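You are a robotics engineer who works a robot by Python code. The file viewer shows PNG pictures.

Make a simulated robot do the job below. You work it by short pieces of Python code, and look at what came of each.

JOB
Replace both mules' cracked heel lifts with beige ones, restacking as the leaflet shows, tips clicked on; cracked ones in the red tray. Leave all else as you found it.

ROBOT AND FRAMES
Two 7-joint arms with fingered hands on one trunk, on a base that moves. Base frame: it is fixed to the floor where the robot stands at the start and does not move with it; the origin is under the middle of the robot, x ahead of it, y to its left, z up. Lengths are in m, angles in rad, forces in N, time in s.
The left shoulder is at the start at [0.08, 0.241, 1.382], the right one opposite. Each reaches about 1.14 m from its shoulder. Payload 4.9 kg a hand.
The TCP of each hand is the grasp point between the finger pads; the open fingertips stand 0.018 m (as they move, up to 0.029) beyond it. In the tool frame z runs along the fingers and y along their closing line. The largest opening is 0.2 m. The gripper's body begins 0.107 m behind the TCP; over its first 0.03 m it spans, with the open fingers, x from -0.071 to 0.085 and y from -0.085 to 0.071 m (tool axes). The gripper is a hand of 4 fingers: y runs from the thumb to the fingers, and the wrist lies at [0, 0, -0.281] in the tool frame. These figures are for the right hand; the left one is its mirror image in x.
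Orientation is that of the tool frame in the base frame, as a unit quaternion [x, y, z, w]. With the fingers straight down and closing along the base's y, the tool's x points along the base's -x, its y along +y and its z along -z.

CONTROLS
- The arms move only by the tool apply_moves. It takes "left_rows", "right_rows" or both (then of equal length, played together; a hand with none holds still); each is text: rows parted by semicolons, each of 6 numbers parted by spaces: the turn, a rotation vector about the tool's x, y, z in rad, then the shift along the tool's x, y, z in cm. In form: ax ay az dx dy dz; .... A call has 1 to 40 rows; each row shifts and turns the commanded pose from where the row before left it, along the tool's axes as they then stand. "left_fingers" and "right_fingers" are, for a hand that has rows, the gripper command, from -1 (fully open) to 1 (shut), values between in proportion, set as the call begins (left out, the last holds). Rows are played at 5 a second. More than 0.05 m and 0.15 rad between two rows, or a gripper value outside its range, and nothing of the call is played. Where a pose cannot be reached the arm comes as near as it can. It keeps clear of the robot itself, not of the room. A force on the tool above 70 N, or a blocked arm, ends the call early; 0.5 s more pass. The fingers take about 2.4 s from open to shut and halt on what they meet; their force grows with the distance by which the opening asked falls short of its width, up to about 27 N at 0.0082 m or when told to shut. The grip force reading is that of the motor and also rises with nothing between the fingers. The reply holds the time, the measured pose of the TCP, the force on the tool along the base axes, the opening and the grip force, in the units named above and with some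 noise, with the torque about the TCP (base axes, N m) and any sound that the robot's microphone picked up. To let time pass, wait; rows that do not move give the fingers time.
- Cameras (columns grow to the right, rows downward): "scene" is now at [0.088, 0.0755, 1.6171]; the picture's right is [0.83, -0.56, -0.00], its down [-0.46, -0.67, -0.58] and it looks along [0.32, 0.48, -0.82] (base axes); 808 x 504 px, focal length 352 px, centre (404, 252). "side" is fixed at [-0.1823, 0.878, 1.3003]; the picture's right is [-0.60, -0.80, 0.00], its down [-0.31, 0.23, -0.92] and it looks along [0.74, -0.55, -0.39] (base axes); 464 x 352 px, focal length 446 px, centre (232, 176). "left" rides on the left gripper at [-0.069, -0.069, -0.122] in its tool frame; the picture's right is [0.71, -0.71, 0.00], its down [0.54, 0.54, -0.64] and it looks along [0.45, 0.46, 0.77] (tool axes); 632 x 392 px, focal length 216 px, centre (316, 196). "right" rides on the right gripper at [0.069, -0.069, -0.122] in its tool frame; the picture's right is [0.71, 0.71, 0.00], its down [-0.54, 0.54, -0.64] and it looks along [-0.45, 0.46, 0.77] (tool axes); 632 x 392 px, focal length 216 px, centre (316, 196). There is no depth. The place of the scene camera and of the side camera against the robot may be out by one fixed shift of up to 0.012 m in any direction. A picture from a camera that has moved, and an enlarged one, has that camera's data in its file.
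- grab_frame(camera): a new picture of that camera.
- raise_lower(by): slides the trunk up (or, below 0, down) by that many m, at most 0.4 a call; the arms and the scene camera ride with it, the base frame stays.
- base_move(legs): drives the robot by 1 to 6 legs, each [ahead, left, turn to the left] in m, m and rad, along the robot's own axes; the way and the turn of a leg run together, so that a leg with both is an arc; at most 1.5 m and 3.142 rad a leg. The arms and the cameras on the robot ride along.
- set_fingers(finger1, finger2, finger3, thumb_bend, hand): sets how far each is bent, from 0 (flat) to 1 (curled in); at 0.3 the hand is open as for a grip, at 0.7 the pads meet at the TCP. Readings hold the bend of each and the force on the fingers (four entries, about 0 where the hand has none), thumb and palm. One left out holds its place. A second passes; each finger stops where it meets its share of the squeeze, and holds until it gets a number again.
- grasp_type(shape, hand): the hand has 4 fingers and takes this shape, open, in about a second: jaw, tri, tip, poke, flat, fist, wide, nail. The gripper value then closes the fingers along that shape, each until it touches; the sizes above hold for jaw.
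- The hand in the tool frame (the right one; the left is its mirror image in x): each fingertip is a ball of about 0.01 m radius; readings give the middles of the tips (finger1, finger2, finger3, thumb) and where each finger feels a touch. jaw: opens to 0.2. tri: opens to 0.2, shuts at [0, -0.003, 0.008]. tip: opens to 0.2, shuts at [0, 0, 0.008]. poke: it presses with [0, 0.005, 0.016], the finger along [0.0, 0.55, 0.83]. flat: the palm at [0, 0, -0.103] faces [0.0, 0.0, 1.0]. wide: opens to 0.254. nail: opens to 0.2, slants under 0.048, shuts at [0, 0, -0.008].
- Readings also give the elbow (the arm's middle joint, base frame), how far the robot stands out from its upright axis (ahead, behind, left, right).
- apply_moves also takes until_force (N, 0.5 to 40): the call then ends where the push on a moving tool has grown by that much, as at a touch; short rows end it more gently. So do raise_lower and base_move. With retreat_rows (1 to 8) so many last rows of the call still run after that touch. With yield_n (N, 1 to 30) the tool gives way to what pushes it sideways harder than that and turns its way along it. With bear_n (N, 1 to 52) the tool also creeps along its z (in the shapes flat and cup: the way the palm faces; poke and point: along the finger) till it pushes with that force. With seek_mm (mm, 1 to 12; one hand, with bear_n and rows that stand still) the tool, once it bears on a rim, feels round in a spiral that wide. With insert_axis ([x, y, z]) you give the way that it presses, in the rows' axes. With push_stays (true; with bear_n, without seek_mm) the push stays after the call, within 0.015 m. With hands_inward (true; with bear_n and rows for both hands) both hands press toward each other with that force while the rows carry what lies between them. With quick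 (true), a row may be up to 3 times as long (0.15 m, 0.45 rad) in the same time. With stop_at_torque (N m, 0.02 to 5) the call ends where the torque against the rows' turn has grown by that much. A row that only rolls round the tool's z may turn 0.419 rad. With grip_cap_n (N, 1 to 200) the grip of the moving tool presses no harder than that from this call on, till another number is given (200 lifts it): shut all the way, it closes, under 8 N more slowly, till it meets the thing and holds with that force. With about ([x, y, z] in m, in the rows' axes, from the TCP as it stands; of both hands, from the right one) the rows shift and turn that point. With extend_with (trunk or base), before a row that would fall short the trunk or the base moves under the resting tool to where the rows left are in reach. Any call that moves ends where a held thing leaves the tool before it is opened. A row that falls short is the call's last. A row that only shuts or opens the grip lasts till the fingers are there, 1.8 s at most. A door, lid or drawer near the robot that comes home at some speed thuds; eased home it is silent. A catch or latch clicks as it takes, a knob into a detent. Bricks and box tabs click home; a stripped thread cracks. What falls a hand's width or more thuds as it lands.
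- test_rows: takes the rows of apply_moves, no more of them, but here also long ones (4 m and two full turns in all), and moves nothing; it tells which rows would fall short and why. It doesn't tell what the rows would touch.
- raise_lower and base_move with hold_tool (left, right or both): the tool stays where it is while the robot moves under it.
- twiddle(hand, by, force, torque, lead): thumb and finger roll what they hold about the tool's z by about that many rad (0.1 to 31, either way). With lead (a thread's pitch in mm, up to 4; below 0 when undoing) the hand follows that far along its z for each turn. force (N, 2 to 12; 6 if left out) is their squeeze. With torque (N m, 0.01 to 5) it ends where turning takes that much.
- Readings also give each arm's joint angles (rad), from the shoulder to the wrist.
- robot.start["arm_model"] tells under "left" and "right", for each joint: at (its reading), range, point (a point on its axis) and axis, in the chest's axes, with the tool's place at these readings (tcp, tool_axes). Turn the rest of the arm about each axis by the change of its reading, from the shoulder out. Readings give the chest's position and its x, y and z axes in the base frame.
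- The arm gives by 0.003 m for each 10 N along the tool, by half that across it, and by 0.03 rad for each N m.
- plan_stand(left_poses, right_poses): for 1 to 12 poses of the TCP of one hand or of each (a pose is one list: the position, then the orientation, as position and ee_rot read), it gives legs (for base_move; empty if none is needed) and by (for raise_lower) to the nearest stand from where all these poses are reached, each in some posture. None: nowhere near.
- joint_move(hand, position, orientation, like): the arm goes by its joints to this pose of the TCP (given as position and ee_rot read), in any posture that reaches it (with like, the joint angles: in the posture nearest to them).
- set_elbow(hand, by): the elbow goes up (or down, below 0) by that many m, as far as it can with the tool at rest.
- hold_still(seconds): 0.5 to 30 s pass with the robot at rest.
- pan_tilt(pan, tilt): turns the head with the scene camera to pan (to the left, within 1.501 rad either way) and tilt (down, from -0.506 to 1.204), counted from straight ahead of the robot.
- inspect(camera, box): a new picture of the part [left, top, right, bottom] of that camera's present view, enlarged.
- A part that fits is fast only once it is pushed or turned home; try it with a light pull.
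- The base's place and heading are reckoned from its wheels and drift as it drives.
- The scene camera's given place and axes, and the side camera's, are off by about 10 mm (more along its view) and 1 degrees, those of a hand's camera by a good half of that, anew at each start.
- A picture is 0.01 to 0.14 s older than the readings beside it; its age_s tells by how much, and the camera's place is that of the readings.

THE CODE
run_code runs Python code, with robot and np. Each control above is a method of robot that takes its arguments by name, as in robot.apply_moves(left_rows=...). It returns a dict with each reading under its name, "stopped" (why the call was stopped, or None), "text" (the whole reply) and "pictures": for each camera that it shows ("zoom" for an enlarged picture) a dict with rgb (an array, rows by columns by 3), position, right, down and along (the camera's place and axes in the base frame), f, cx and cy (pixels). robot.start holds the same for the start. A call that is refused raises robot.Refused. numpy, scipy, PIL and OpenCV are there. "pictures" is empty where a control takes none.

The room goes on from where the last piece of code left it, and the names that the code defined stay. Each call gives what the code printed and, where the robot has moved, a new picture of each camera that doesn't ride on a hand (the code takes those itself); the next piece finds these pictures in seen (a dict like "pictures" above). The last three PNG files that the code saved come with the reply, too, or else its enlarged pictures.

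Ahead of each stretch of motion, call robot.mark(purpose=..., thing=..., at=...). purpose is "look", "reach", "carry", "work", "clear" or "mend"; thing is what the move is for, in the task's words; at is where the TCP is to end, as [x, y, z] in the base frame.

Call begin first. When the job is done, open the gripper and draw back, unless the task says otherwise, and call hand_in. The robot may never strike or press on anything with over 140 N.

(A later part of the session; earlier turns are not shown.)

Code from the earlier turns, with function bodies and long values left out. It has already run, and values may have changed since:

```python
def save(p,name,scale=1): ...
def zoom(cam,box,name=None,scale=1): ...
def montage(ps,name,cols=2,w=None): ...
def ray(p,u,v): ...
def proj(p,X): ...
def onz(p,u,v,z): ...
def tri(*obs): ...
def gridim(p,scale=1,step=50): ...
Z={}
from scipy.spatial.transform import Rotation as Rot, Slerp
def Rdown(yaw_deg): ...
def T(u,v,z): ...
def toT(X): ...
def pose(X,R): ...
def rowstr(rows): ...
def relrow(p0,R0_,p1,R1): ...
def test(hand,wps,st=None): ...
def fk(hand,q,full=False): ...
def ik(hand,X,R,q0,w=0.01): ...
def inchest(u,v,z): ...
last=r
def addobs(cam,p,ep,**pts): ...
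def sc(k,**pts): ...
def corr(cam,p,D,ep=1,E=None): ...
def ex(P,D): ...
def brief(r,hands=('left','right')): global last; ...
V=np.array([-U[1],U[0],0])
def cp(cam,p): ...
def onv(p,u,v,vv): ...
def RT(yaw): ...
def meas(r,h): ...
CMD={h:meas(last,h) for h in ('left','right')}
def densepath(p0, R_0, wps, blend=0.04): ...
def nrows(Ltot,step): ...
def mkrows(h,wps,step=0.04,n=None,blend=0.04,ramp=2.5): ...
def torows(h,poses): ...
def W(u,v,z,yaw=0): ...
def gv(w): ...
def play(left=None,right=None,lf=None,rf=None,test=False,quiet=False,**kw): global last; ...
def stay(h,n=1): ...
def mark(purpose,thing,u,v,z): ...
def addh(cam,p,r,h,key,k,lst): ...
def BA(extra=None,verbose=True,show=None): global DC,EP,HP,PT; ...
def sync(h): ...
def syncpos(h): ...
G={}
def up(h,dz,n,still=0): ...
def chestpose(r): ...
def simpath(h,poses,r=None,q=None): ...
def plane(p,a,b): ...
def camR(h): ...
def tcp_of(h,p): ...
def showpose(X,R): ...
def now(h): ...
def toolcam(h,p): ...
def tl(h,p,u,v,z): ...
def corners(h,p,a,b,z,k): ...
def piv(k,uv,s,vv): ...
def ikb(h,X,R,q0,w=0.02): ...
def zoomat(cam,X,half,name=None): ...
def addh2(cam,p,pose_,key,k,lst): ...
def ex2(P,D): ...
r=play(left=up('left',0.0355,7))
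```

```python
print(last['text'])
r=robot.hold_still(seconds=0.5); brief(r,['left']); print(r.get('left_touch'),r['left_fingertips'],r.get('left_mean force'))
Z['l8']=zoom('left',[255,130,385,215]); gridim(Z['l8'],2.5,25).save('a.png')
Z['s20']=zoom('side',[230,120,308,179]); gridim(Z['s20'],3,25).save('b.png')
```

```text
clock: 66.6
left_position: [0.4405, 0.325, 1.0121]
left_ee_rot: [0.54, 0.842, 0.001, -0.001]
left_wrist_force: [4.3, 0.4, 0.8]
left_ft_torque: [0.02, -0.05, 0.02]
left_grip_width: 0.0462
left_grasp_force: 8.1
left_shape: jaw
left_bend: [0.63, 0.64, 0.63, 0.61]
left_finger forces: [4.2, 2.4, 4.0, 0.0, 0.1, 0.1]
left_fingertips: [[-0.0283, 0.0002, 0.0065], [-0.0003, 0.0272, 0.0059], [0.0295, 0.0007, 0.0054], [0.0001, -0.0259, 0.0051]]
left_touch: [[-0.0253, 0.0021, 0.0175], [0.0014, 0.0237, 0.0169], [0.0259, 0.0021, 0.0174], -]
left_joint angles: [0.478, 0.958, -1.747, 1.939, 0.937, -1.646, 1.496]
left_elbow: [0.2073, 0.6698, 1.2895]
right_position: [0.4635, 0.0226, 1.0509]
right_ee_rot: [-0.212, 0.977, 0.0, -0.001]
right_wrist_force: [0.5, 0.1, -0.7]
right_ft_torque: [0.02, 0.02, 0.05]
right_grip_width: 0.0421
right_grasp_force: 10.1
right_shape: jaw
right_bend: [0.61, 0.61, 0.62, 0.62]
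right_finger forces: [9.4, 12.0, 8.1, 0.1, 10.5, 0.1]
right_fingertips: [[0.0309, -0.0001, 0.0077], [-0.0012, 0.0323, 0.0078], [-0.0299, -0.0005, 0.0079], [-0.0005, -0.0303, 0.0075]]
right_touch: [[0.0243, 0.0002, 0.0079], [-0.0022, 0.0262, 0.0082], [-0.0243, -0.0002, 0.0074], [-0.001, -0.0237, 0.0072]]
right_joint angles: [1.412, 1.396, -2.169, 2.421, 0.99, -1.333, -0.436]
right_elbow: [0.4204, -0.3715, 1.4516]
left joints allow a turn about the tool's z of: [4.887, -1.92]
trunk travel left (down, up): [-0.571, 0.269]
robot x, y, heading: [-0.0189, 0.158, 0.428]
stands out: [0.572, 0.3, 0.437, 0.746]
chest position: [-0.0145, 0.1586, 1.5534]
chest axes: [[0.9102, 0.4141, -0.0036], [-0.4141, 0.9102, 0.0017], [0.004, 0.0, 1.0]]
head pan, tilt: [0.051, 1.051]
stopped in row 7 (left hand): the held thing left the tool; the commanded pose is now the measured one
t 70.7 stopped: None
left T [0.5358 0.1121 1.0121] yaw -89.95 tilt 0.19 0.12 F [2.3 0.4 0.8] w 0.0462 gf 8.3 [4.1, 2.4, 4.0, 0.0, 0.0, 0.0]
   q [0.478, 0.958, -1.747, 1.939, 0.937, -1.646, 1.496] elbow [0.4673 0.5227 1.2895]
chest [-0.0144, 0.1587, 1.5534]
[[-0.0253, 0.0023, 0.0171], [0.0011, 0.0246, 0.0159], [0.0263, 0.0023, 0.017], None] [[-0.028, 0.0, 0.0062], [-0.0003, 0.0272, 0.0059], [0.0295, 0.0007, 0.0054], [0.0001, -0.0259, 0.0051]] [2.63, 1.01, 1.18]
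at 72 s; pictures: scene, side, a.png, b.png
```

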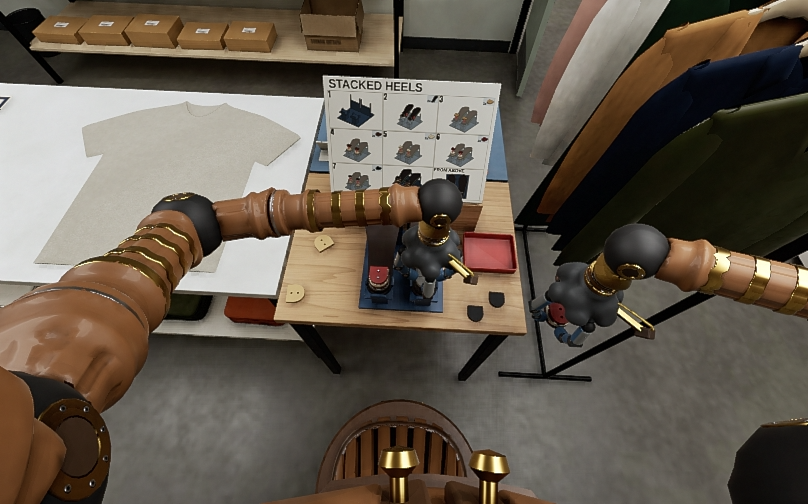

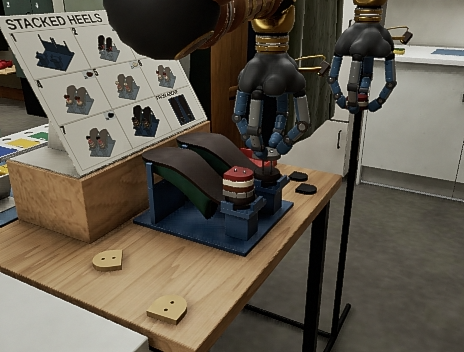

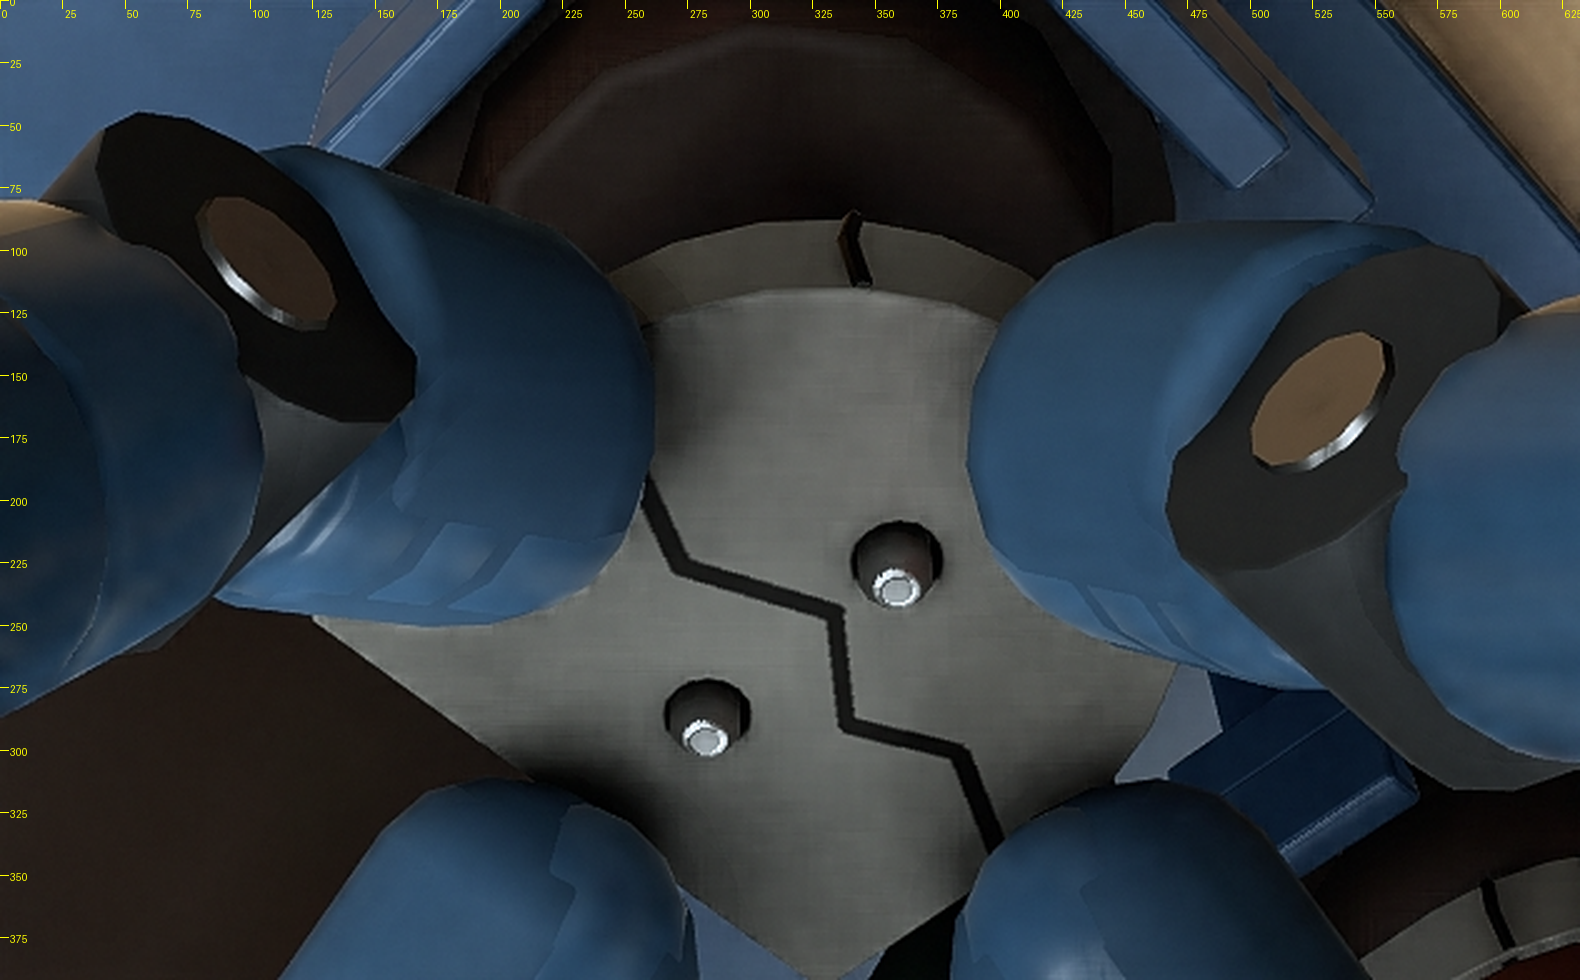

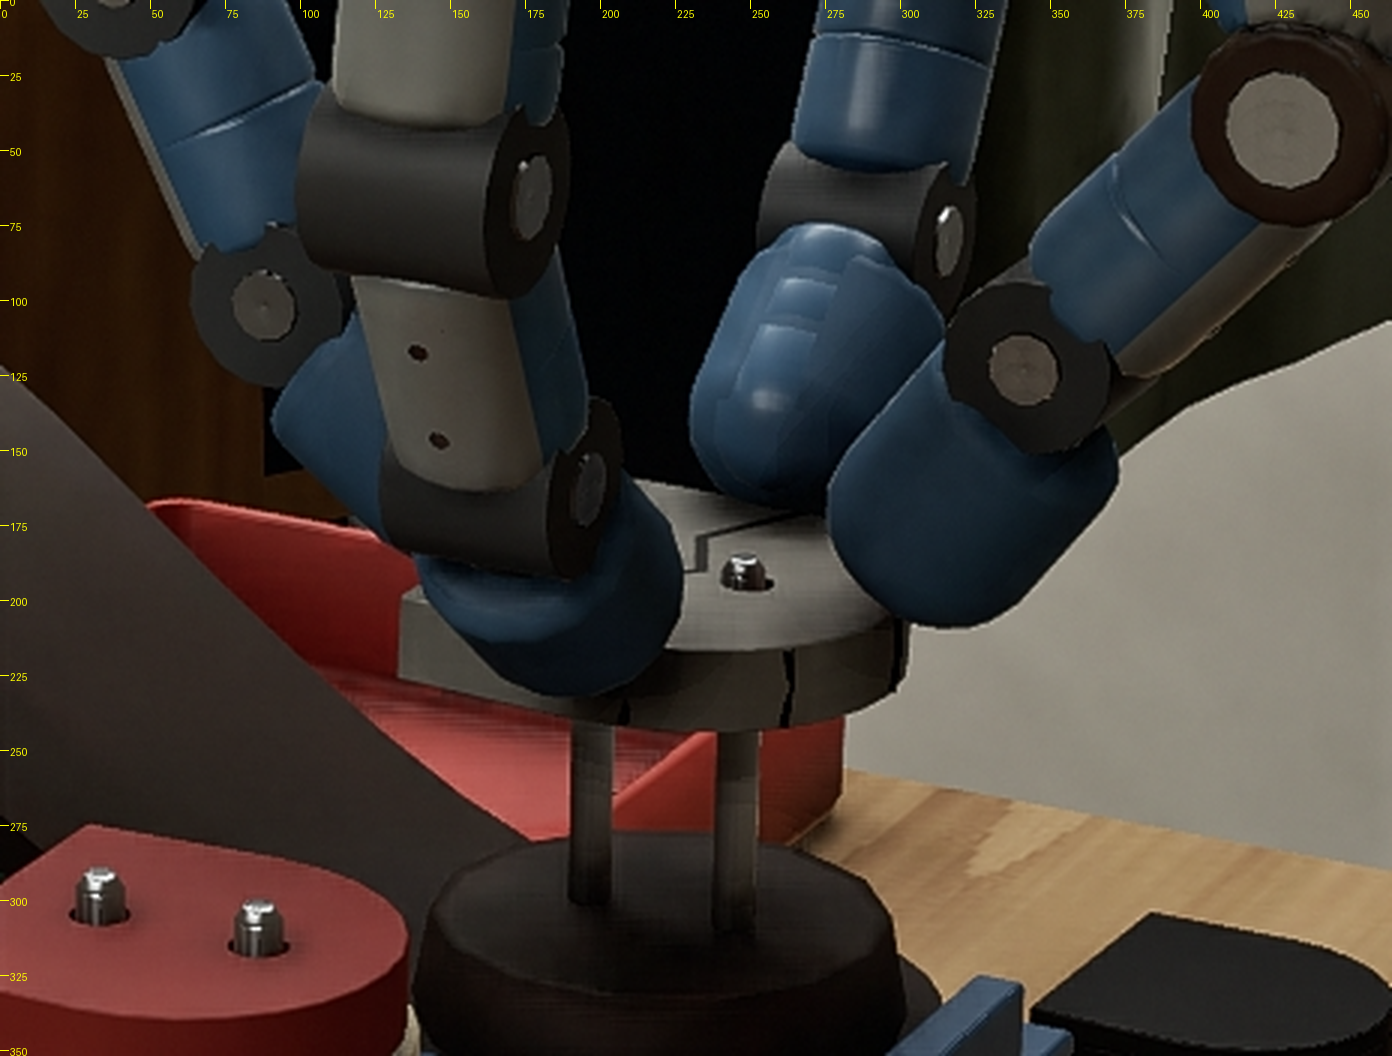

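```python
mark('mend','cracked lift of the right mule',0.537,0.112,1.0)
r=play(left=stay('left',1),lf=gv(0.060)); print(r['left_fingertips'])
now('left')
Z['l9']=zoom('left',[235,100,405,240]); gridim(Z['l9'],2,25).save('a.png')
Z['s21']=zoom('side',[230,120,308,179]); gridim(Z['s21'],2,25).save('b.png')
```

```text
left cmd-meas [ 0.4579  1.0002 -0.7   ]
t 72.8 stopped: None
left T [0.5354 0.1111 1.0128] yaw -89.95 tilt 0.29 0.19 F [-0.2  0.4 -0.1] w 0.0597 gf 0.1 [0.0, 0.0, 0.1, 0.1, 0.0, 0.1]
   q [0.478, 0.956, -1.747, 1.939, 0.937, -1.646, 1.494] elbow [0.4673 0.5227 1.2895]
  > left joints allow a turn about the tool's z of: [4.887, -1.92]
chest [-0.0155, 0.1578, 1.552]
[[-0.0391, -0.0002, 0.008], [0.0004, 0.0401, 0.0084], [0.0394, -0.0007, 0.0074], [0.0002, -0.0402, 0.0076]]
left now T [0.5373 0.112  1.0129] yaw -89.94  z-axis(u,v) deg -0.19 0.41 | cmd-now mm [-1.4731  0.124  -0.775 ]
at 73 s; pictures: scene, side, a.png, b.png
```

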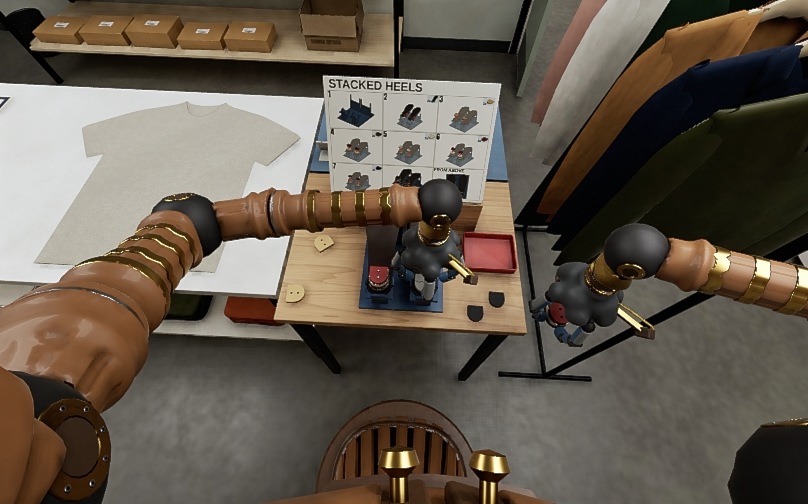

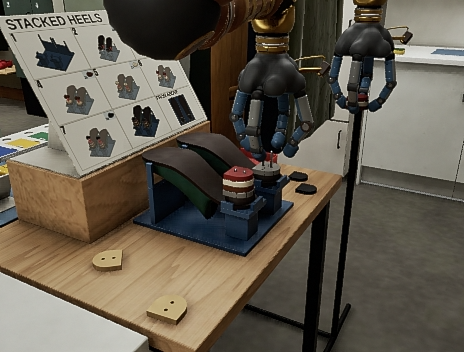

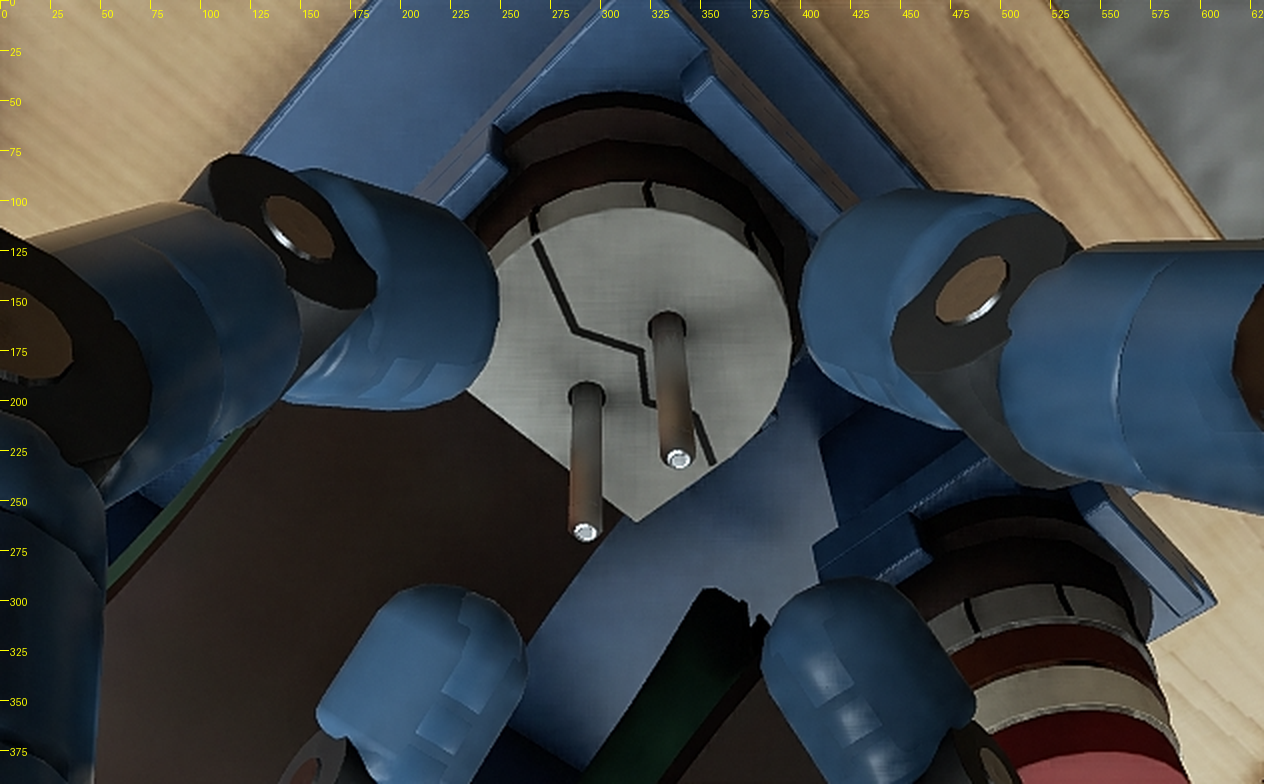

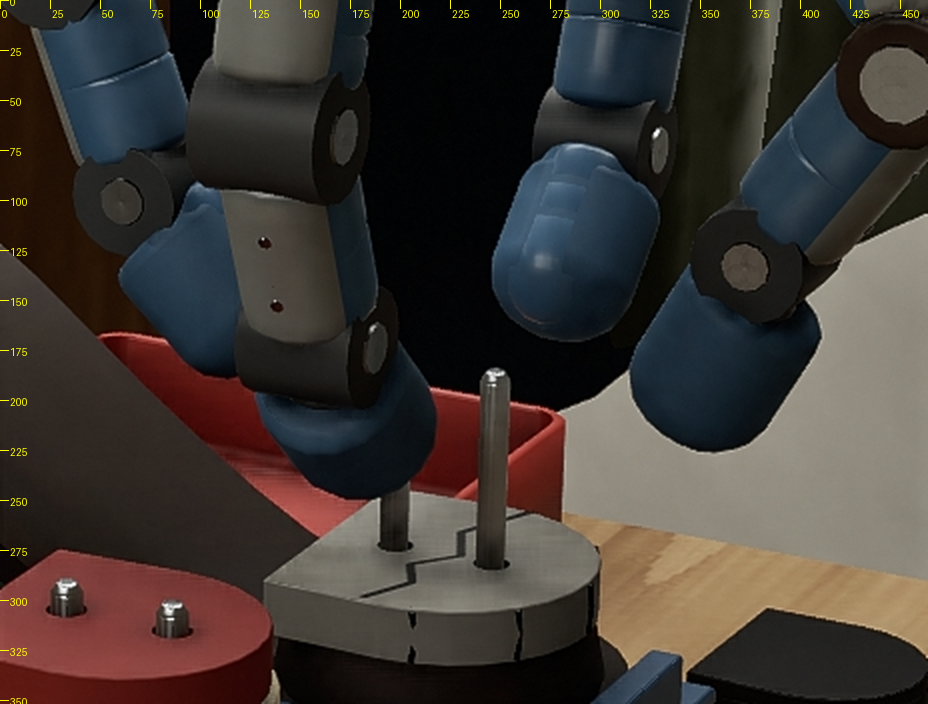

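```python
for k,a,b,zt,s_ in [('l2',(848,608),(723,711),1.030,2.5),('l4',(902,786),(736,898),0.9742,2.5),('l5',(704,537),(581,625),0.9882,2),('l6',(855,568),(738,660),1.0127,2.5),('l9',(679,460),(586,532),1.0127,2)]:
    print(k,end=' ');corners('left',Z[k],a,b,zt-0.9987,s_)
X,e=tri((cp('left',Z['l2']),862/2.5,128/2.5),(cp('side',Z['s14']),977/3,977/3));print('back wall',toT(X),e)
X,e=tri((cp('left',Z['l2']),1078/2.5,357/2.5),(cp('side',Z['s14']),850/3,1056/3));print('back wall2',toT(X),e)
# tray
c5=cp('scene',Z['c5']);l7=cp('left',Z['l7'])
for n,a,b in [('nl',(246,373),(1593-969,381)),('fl',(245,126),(1470-969,586)),('fr',(597,144),(972-969,318))]:
    X,e=tri((c5,a[0]/1.2,a[1]/1.2),(l7,b[0]/1.5,b[1]/1.5));print(n,toT(X),e)
for z in (0.885,0.89):
    print([toT(onz(l7,b[0]/1.5,b[1]/1.5,z)) for b in [(624,381),(501,586),(3,318),(110,0)]])
    print([toT(onz(c5,a[0]/1.2,a[1]/1.2,z)) for a in [(246,373),(245,126),(597,144),(624,390)]])
```

```text
l2 mid [-0.05  2.1  31.3 ] len 17.88 ang 90.75
l4 mid [ -0.23  -0.07 -24.5 ] len 17.66 ang 91.02
l5 mid [ -0.28   1.03 -10.5 ] len 17.77 ang 91.13
l6 mid [ 0.1   1.17 14.  ] len 17.97 ang 90.76
l9 mid [ 0.22  2.2  14.  ] len 17.82 ang 91.19
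back wall [0.506 0.094 0.946] [0.0002, 0.0002]
back wall2 [0.5058 0.131  0.9502] [0.0005, 0.0005]
nl [ 0.6477 -0.0129  0.8562] [0.0017, 0.0017]
fl [ 0.7582 -0.0125  0.871 ] [0.0003, 0.0003]
fr [ 0.7514 -0.1591  0.8796] [0.001, 0.001]
[array([ 0.6292, -0.0093,  0.885 ]), array([ 0.7427, -0.0101,  0.885 ]), array([ 0.7445, -0.1555,  0.885 ]), array([ 0.6263, -0.14  ,  0.885 ])]
[array([ 0.6324, -0.0059,  0.885 ]), array([ 0.7489, -0.0096,  0.885 ]), array([ 0.7487, -0.1565,  0.885 ]), array([ 0.6335, -0.1552,  0.885 ])]
[array([ 0.626 , -0.0084,  0.89  ]), array([ 0.7372, -0.0092,  0.89  ]), array([ 0.739 , -0.1516,  0.89  ]), array([ 0.6231, -0.1364,  0.89  ])]
[array([ 0.6298, -0.005 ,  0.89  ]), array([ 0.7457, -0.0086,  0.89  ]), array([ 0.7454, -0.1547,  0.89  ]), array([ 0.6308, -0.1535,  0.89  ])]
at 73 s; pictures: none, as the robot has not moved
```

```python
def WP(u,v,z,yaw,pitch):
    # (u,v,z): the point between the fingertips (tool z 0.008); pitch<0 raises the finger on the toe side
    R=Rot.from_rotvec(V*np.radians(pitch))*RT(yaw)
    return (T(u,v,z)-R.apply([0,0,0.008]),R)
CMD['left']=(T(0.5364,0.1120,1.0127),RT(-90))
r=robot.set_fingers(thumb_bend=0.51,hand='left'); last=r; print(r['left_fingertips'],r['left_bend'])
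path=mkrows('left',[WP(0.5395,0.112,0.985,-90,-14),WP(0.5395,0.112,0.9605,-90,-14)],step=0.016,blend=0.015)
print(play(left=path,test=True))
r=play(left=path,until_force=4,grip_cap_n=12); print(r.get('left_touch'),r['left_fingertips'])
now('left')
Z['l10']=zoom('left',[235,120,405,240]); gridim(Z['l10'],2,25).save('a.png')
Z['s22']=zoom('side',[230,135,308,194]); gridim(Z['s22'],2,25).save('b.png')
```

```text
[[-0.0391, -0.0002, 0.008], [0.0004, 0.0401, 0.0084], [0.0394, -0.0007, 0.0074], [-0.0007, -0.0572, 0.0076]] [0.58, 0.58, 0.58, 0.51]
every row is in reach
left fingertips at the last pose, as now bent (base frame): [[0.459, 0.291, 0.96], [0.478, 0.342, 0.97], [0.427, 0.362, 0.96], [0.393, 0.303, 0.946]]
left cmd-meas [ 1.137   0.9227 -0.2376]
t 76.8 stopped: None
left T [0.5364 0.1111 0.9685] yaw -89.17 tilt -12.74 5.98 F [-0.5 -0.2  3.8] w 0.0547 gf 1.6 [0.0, 2.9, 0.0, 0.0, 0.0, 0.0]
   q [0.506, 0.927, -1.929, 1.993, 0.6, -1.573, 1.618] elbow [0.447  0.5289 1.2705]
  > left joints allow a turn about the tool's z of: [5.411, -2.269]
chest [-0.0152, 0.1569, 1.5524]
[None, [-0.0028, 0.0384, 0.0199], None, None] [[-0.0391, -0.0002, 0.008], [0.0004, 0.0401, 0.0084], [0.0394, -0.0007, 0.0074], [-0.0007, -0.0572, 0.0076]]
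left now T [0.5377 0.1122 0.9678] yaw -89.06  z-axis(u,v) deg 13.89 0.19 | cmd-now mm [-0.1771 -0.2398  0.4237]
at 77 s; pictures: scene, side, a.png, b.png
```

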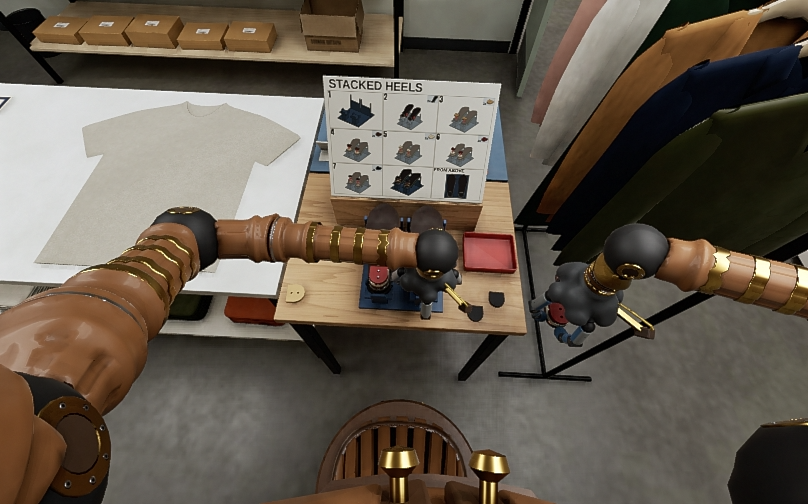

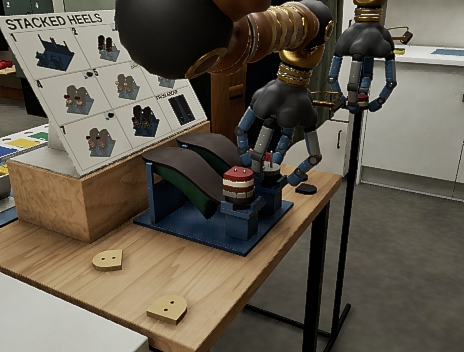

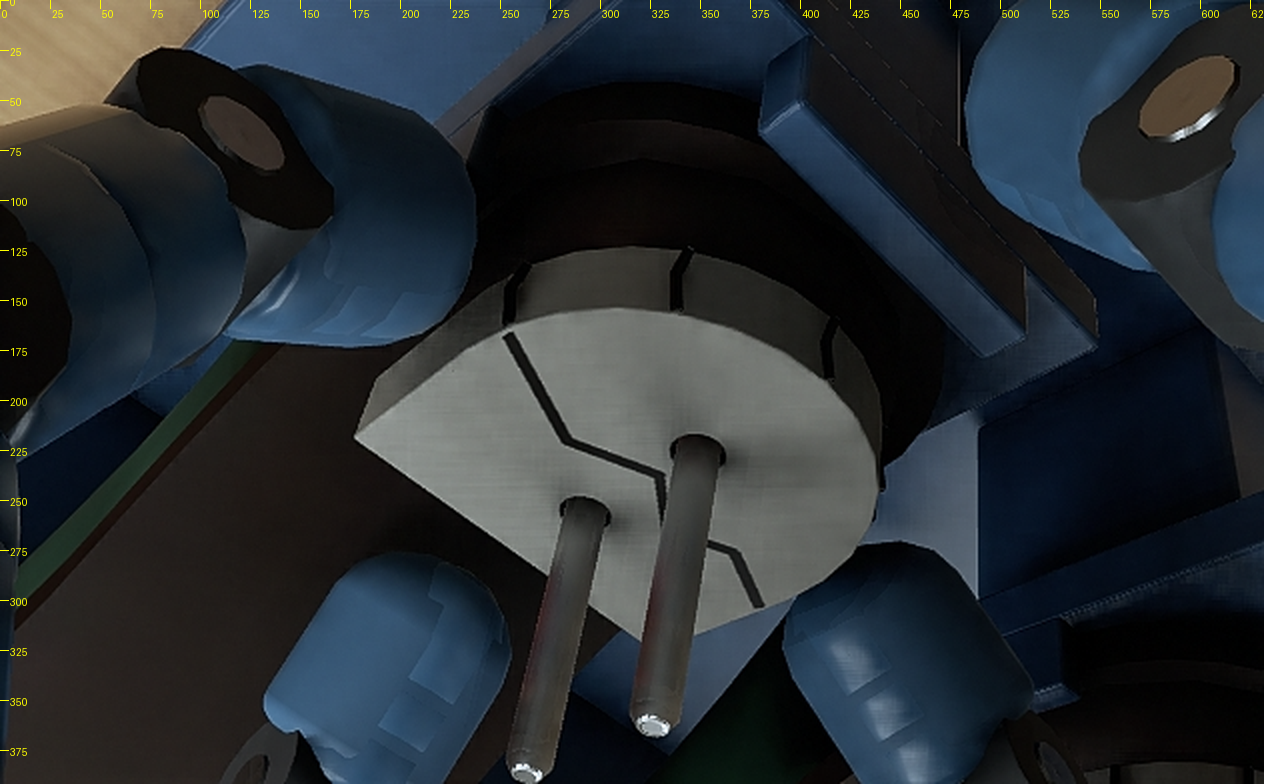

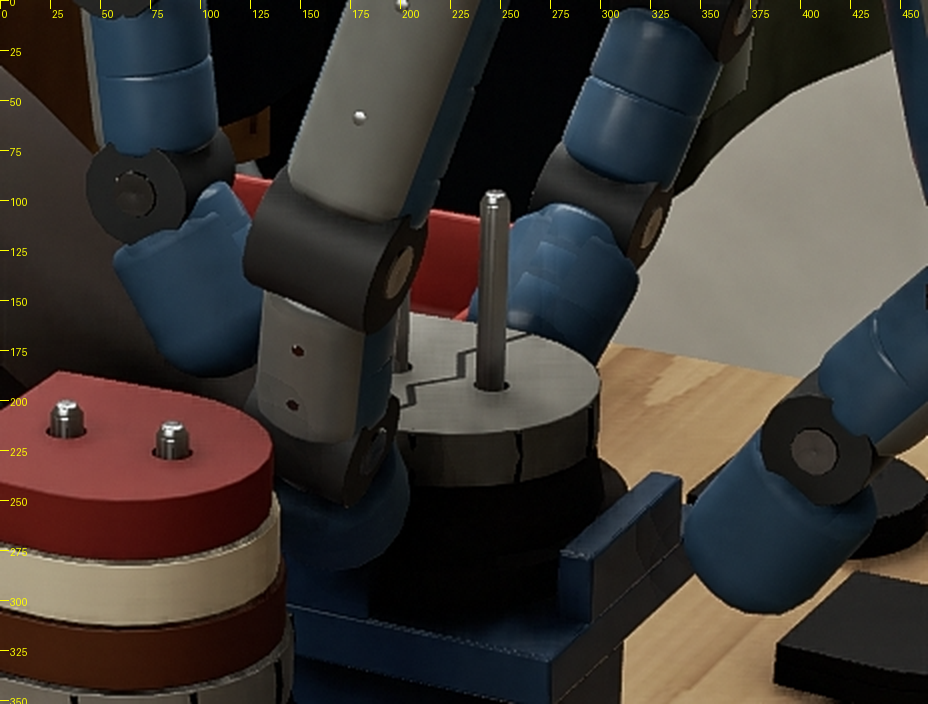

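```python
r=robot.set_fingers(finger1=0.7,finger3=0.7,hand='left'); brief(r,['left']); print(r.get('left_touch'),r['left_fingertips'],r['left_bend'])
Z['l11']=zoom('left',[235,120,405,240]); gridim(Z['l11'],2,25).save('a.png')
```

```text
t 78.1 stopped: None
left T [0.5362 0.111  0.9688] yaw -89.29 tilt -12.52 5.83 F [-0.9 -0.8  2.9] w 0.0535 gf 2.4 [2.9, 0.5, 2.1, 0.1, 0.0, 0.0]
   q [0.506, 0.927, -1.927, 1.995, 0.604, -1.573, 1.616] elbow [0.447  0.5289 1.2705]
chest [-0.0152, 0.1568, 1.5524]
[[-0.03, -0.0005, 0.0143], [-0.0049, 0.0383, 0.0196], [0.0341, -0.0032, 0.0173], None] [[-0.0378, -0.0001, 0.0094], [0.0009, 0.0402, 0.008], [0.038, 0.0007, 0.0095], [-0.0007, -0.0572, 0.0076]] [0.58, 0.58, 0.58, 0.51]
at 78 s; pictures: scene, side, a.png
```

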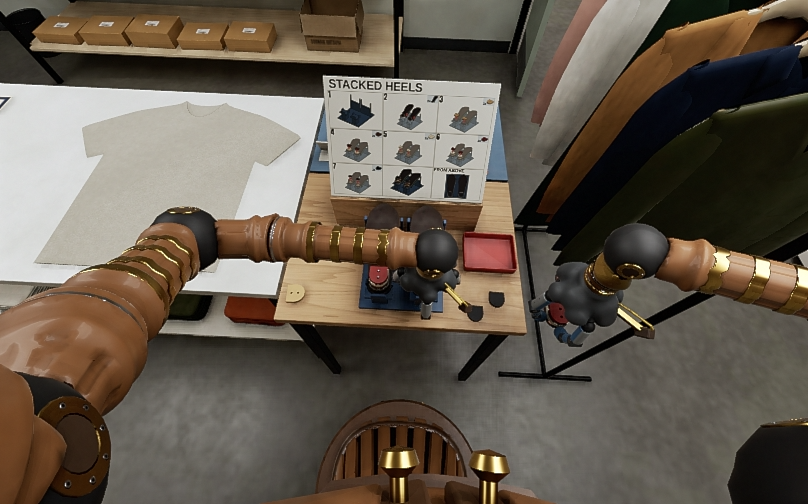

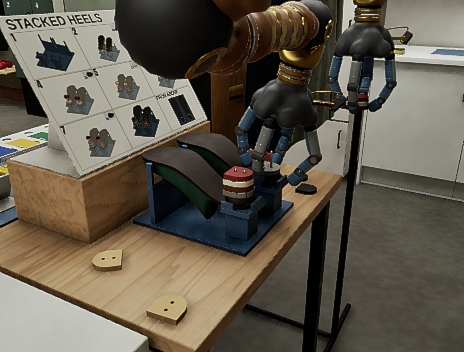

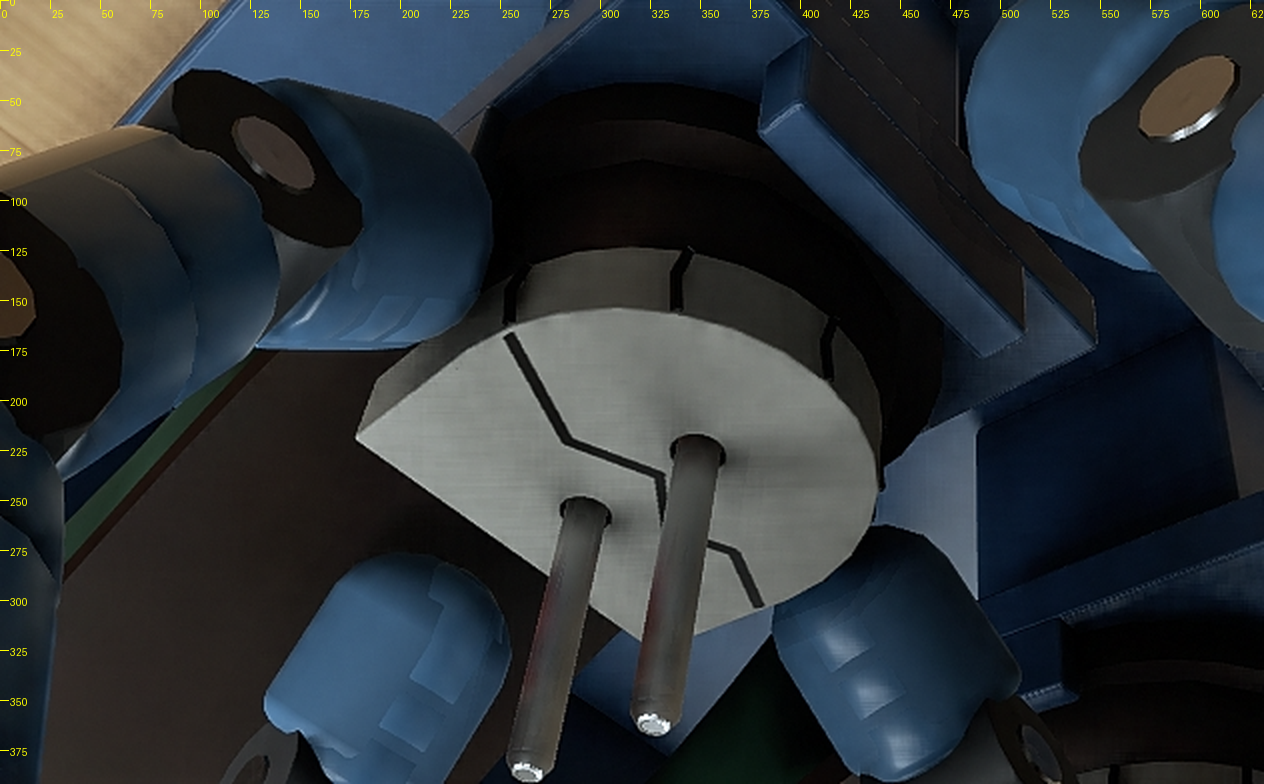

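```python
r=play(left=up('left',0.0038,2)); print(r.get('left_touch'),r['left_fingertips'],r['left_bend'])
r=robot.set_fingers(finger1=0.7,finger3=0.7,hand='left'); brief(r,['left']); print(r.get('left_touch'),r['left_fingertips'],r['left_bend'])
Z['l12']=zoom('left',[235,120,405,240]); gridim(Z['l12'],2,25).save('a.png')
Z['s23']=zoom('side',[230,135,308,194]); gridim(Z['s23'],2,25).save('b.png')
```

```text
left cmd-meas [ 1.6179  1.2524 -0.7376]
t 79.0 stopped: None
left T [0.5359 0.1107 0.9728] yaw -89.21 tilt -12.46 5.74 F [-0.4 -0.1  0.3] w 0.053 gf 0.8 [0.8, 0.1, 0.8, 0.0, 0.0, 0.1]
   q [0.506, 0.929, -1.922, 1.998, 0.607, -1.578, 1.616] elbow [0.4506 0.5274 1.2746]
  > left joints allow a turn about the tool's z of: [5.411, -2.269]
chest [-0.0148, 0.1569, 1.5523]
[[-0.0303, -0.0009, 0.0164], None, [0.0303, -0.0001, 0.0156], None] [[-0.0358, -0.0004, 0.0106], [0.0009, 0.0402, 0.008], [0.0364, 0.0005, 0.01], [-0.0007, -0.0572, 0.0076]] [0.59, 0.58, 0.59, 0.51]
t 80.3 stopped: None
left T [0.5361 0.1119 0.973 ] yaw -89.28 tilt -12.58 5.93 F [-0.1  0.5  4.3] w 0.0521 gf 2.3 [2.8, 0.1, 2.4, 0.0, 0.0, 0.0]
   q [0.504, 0.929, -1.922, 2.0, 0.609, -1.58, 1.616] elbow [0.4515 0.527  1.2762]
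chest [-0.0151, 0.1568, 1.5524]
[[-0.0299, -0.0012, 0.0166], None, [0.0304, -0.0009, 0.0165], None] [[-0.0354, -0.0001, 0.0113], [0.0009, 0.0402, 0.008], [0.0343, -0.0007, 0.0113], [-0.0007, -0.0572, 0.0076]] [0.59, 0.58, 0.59, 0.51]
at 80 s; pictures: scene, side, a.png, b.png
```

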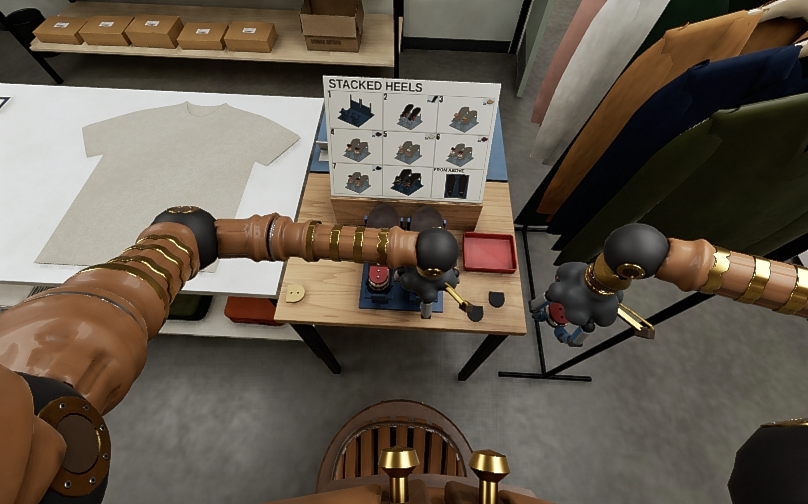

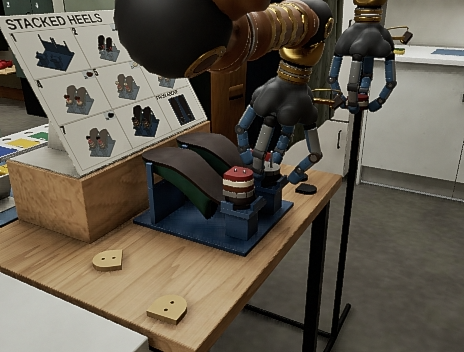

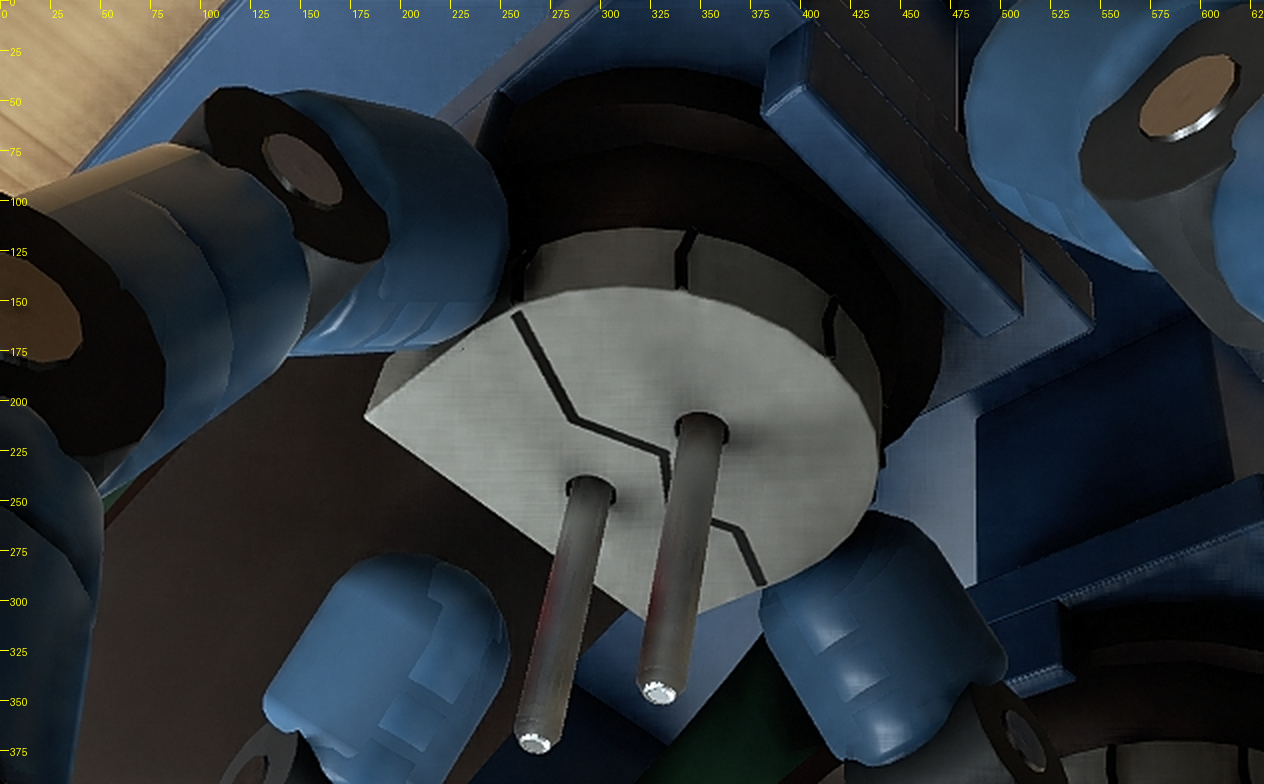

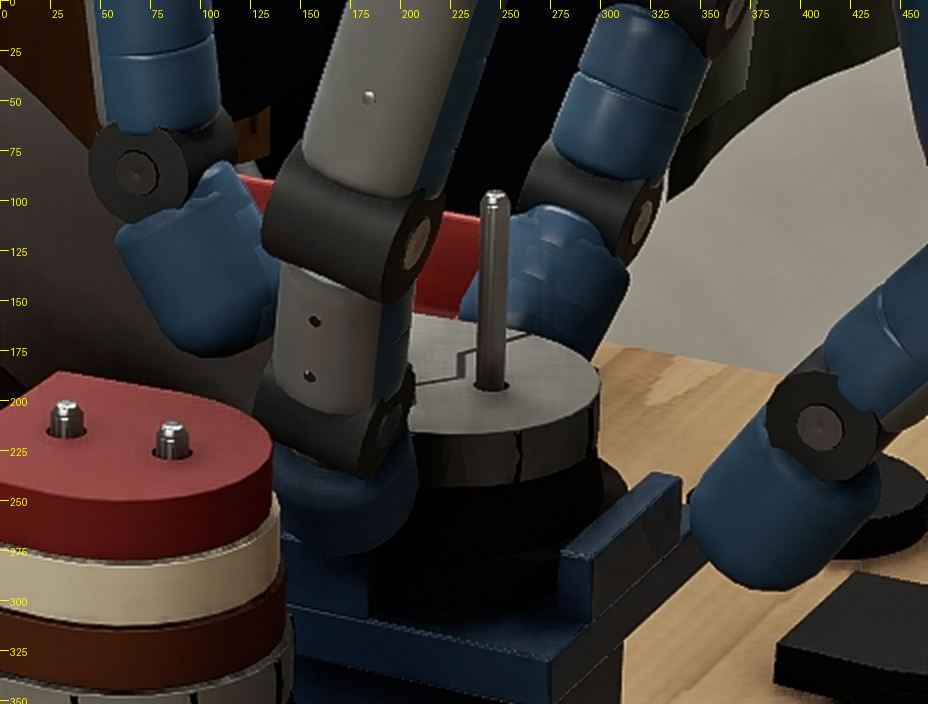

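```python
r=play(left=up('left',0.0025,2),grip_cap_n=27,quiet=True); print(r.get('left_touch'),r['left_fingertips'],r['left_finger forces'])
r=robot.set_fingers(finger1=0.72,finger3=0.72,hand='left'); brief(r,['left']); print(r.get('left_touch'),r['left_fingertips'],r['left_bend'])
Z['l13']=zoom('left',[235,120,405,240]); gridim(Z['l13'],2,25).save('a.png')
```

```text
[[-0.0282, -0.0025, 0.0155], None, [0.0297, -0.0016, 0.0154], None] [[-0.0345, -0.0012, 0.0122], [0.0009, 0.0402, 0.008], [0.0352, -0.0002, 0.011], [-0.0007, -0.0572, 0.0076]] [1.0, 0.0, 1.1, 0.0, 0.0, 0.0]
t 82.5 stopped: None
left T [0.5376 0.1126 0.9751] yaw -89.19 tilt -12.43 5.90 F [-1.1 -0.   4.1] w 0.051 gf 5.0 [4.6, 0.0, 5.1, 0.1, 0.0, 0.0]
   q [0.503, 0.93, -1.915, 2.004, 0.613, -1.585, 1.616] elbow [0.4539 0.5284 1.2752]
chest [-0.0153, 0.1568, 1.5524]
[[-0.0272, -0.0015, 0.0154], None, [0.0274, -0.001, 0.0172], None] [[-0.0333, 0.0002, 0.013], [0.0009, 0.0402, 0.008], [0.0339, 0.0, 0.0125], [-0.0007, -0.0572, 0.0076]] [0.59, 0.58, 0.59, 0.51]
at 83 s; pictures: scene, side, a.png
```

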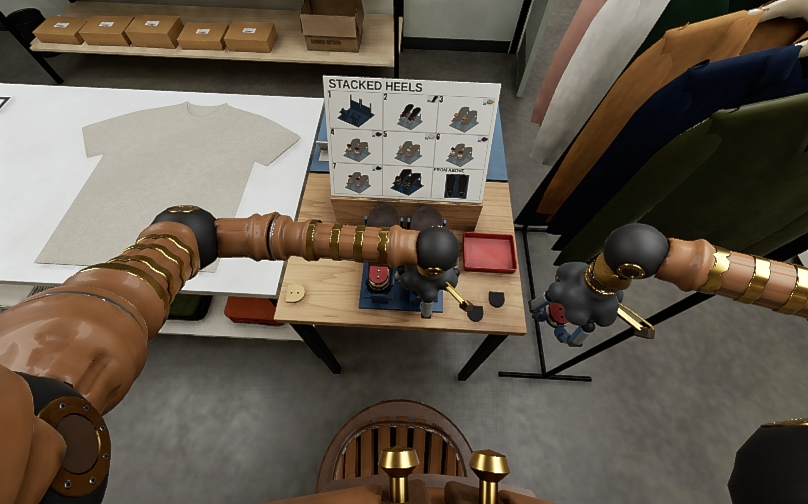

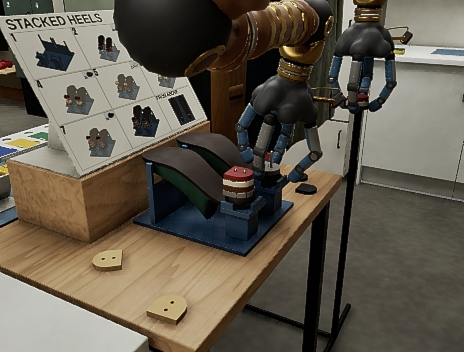

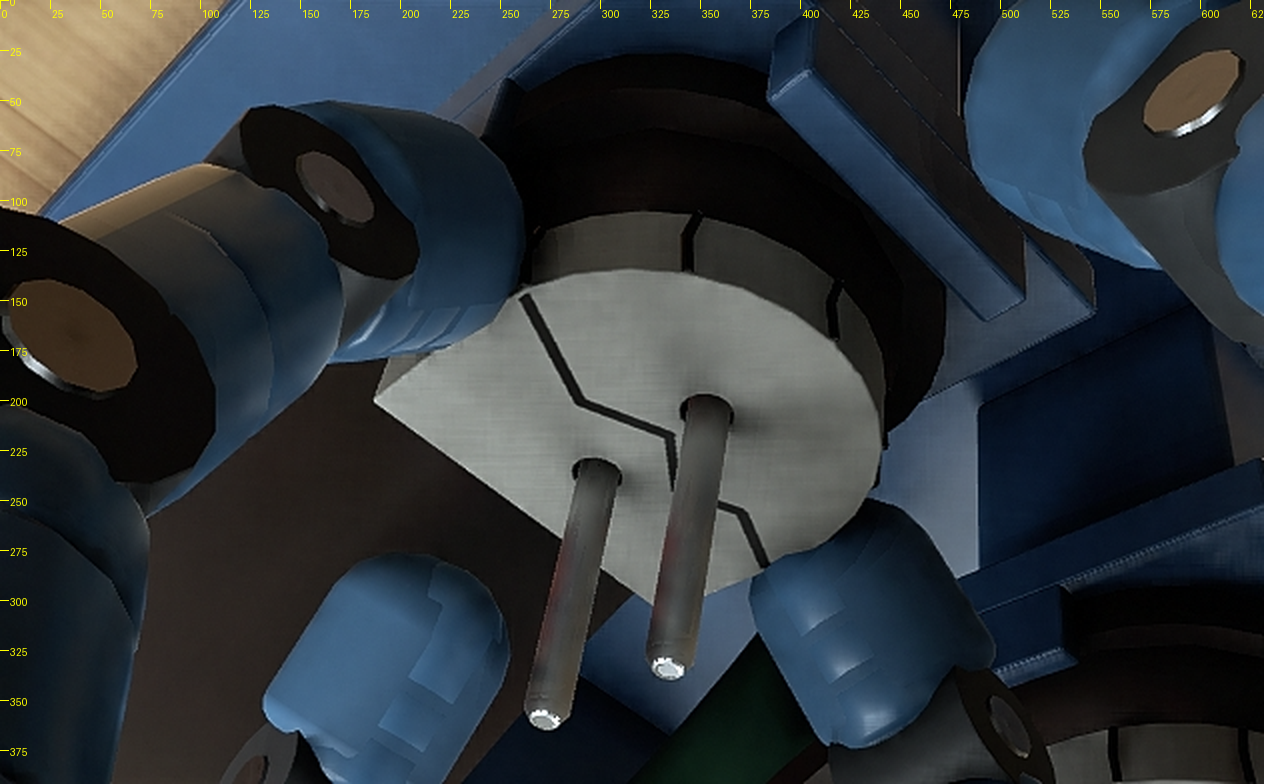

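```python
r=play(left=up('left',0.012,6)); print(r.get('left_touch'),r['left_fingertips'],r['left_bend'])
Z['l14']=zoom('left',[235,120,405,240]); gridim(Z['l14'],2,25).save('a.png')
Z['s24']=zoom('side',[230,135,308,194]); gridim(Z['s24'],2,25).save('b.png')
```

```text
left cmd-meas [0.5006 1.2141 1.2624]
t 84.1 stopped: None
left T [0.5371 0.1108 0.9853] yaw -89.19 tilt -12.43 5.90 F [0.6 0.1 0.3] w 0.0509 gf 3.3 [3.4, 0.0, 3.4, 0.0, 0.1, 0.0]
   q [0.497, 0.948, -1.906, 2.023, 0.632, -1.599, 1.627] elbow [0.4582 0.5323 1.2801]
  > left joints allow a turn about the tool's z of: [5.411, -2.269]
chest [-0.0148, 0.157, 1.5519]
[[-0.0269, -0.0009, 0.0131], None, [0.026, 0.0001, 0.0134], None] [[-0.0333, 0.0002, 0.013], [0.0009, 0.0402, 0.008], [0.0339, 0.0, 0.0125], [-0.0007, -0.0572, 0.0076]] [0.59, 0.58, 0.59, 0.51]
at 84 s; pictures: scene, side, a.png, b.png
```

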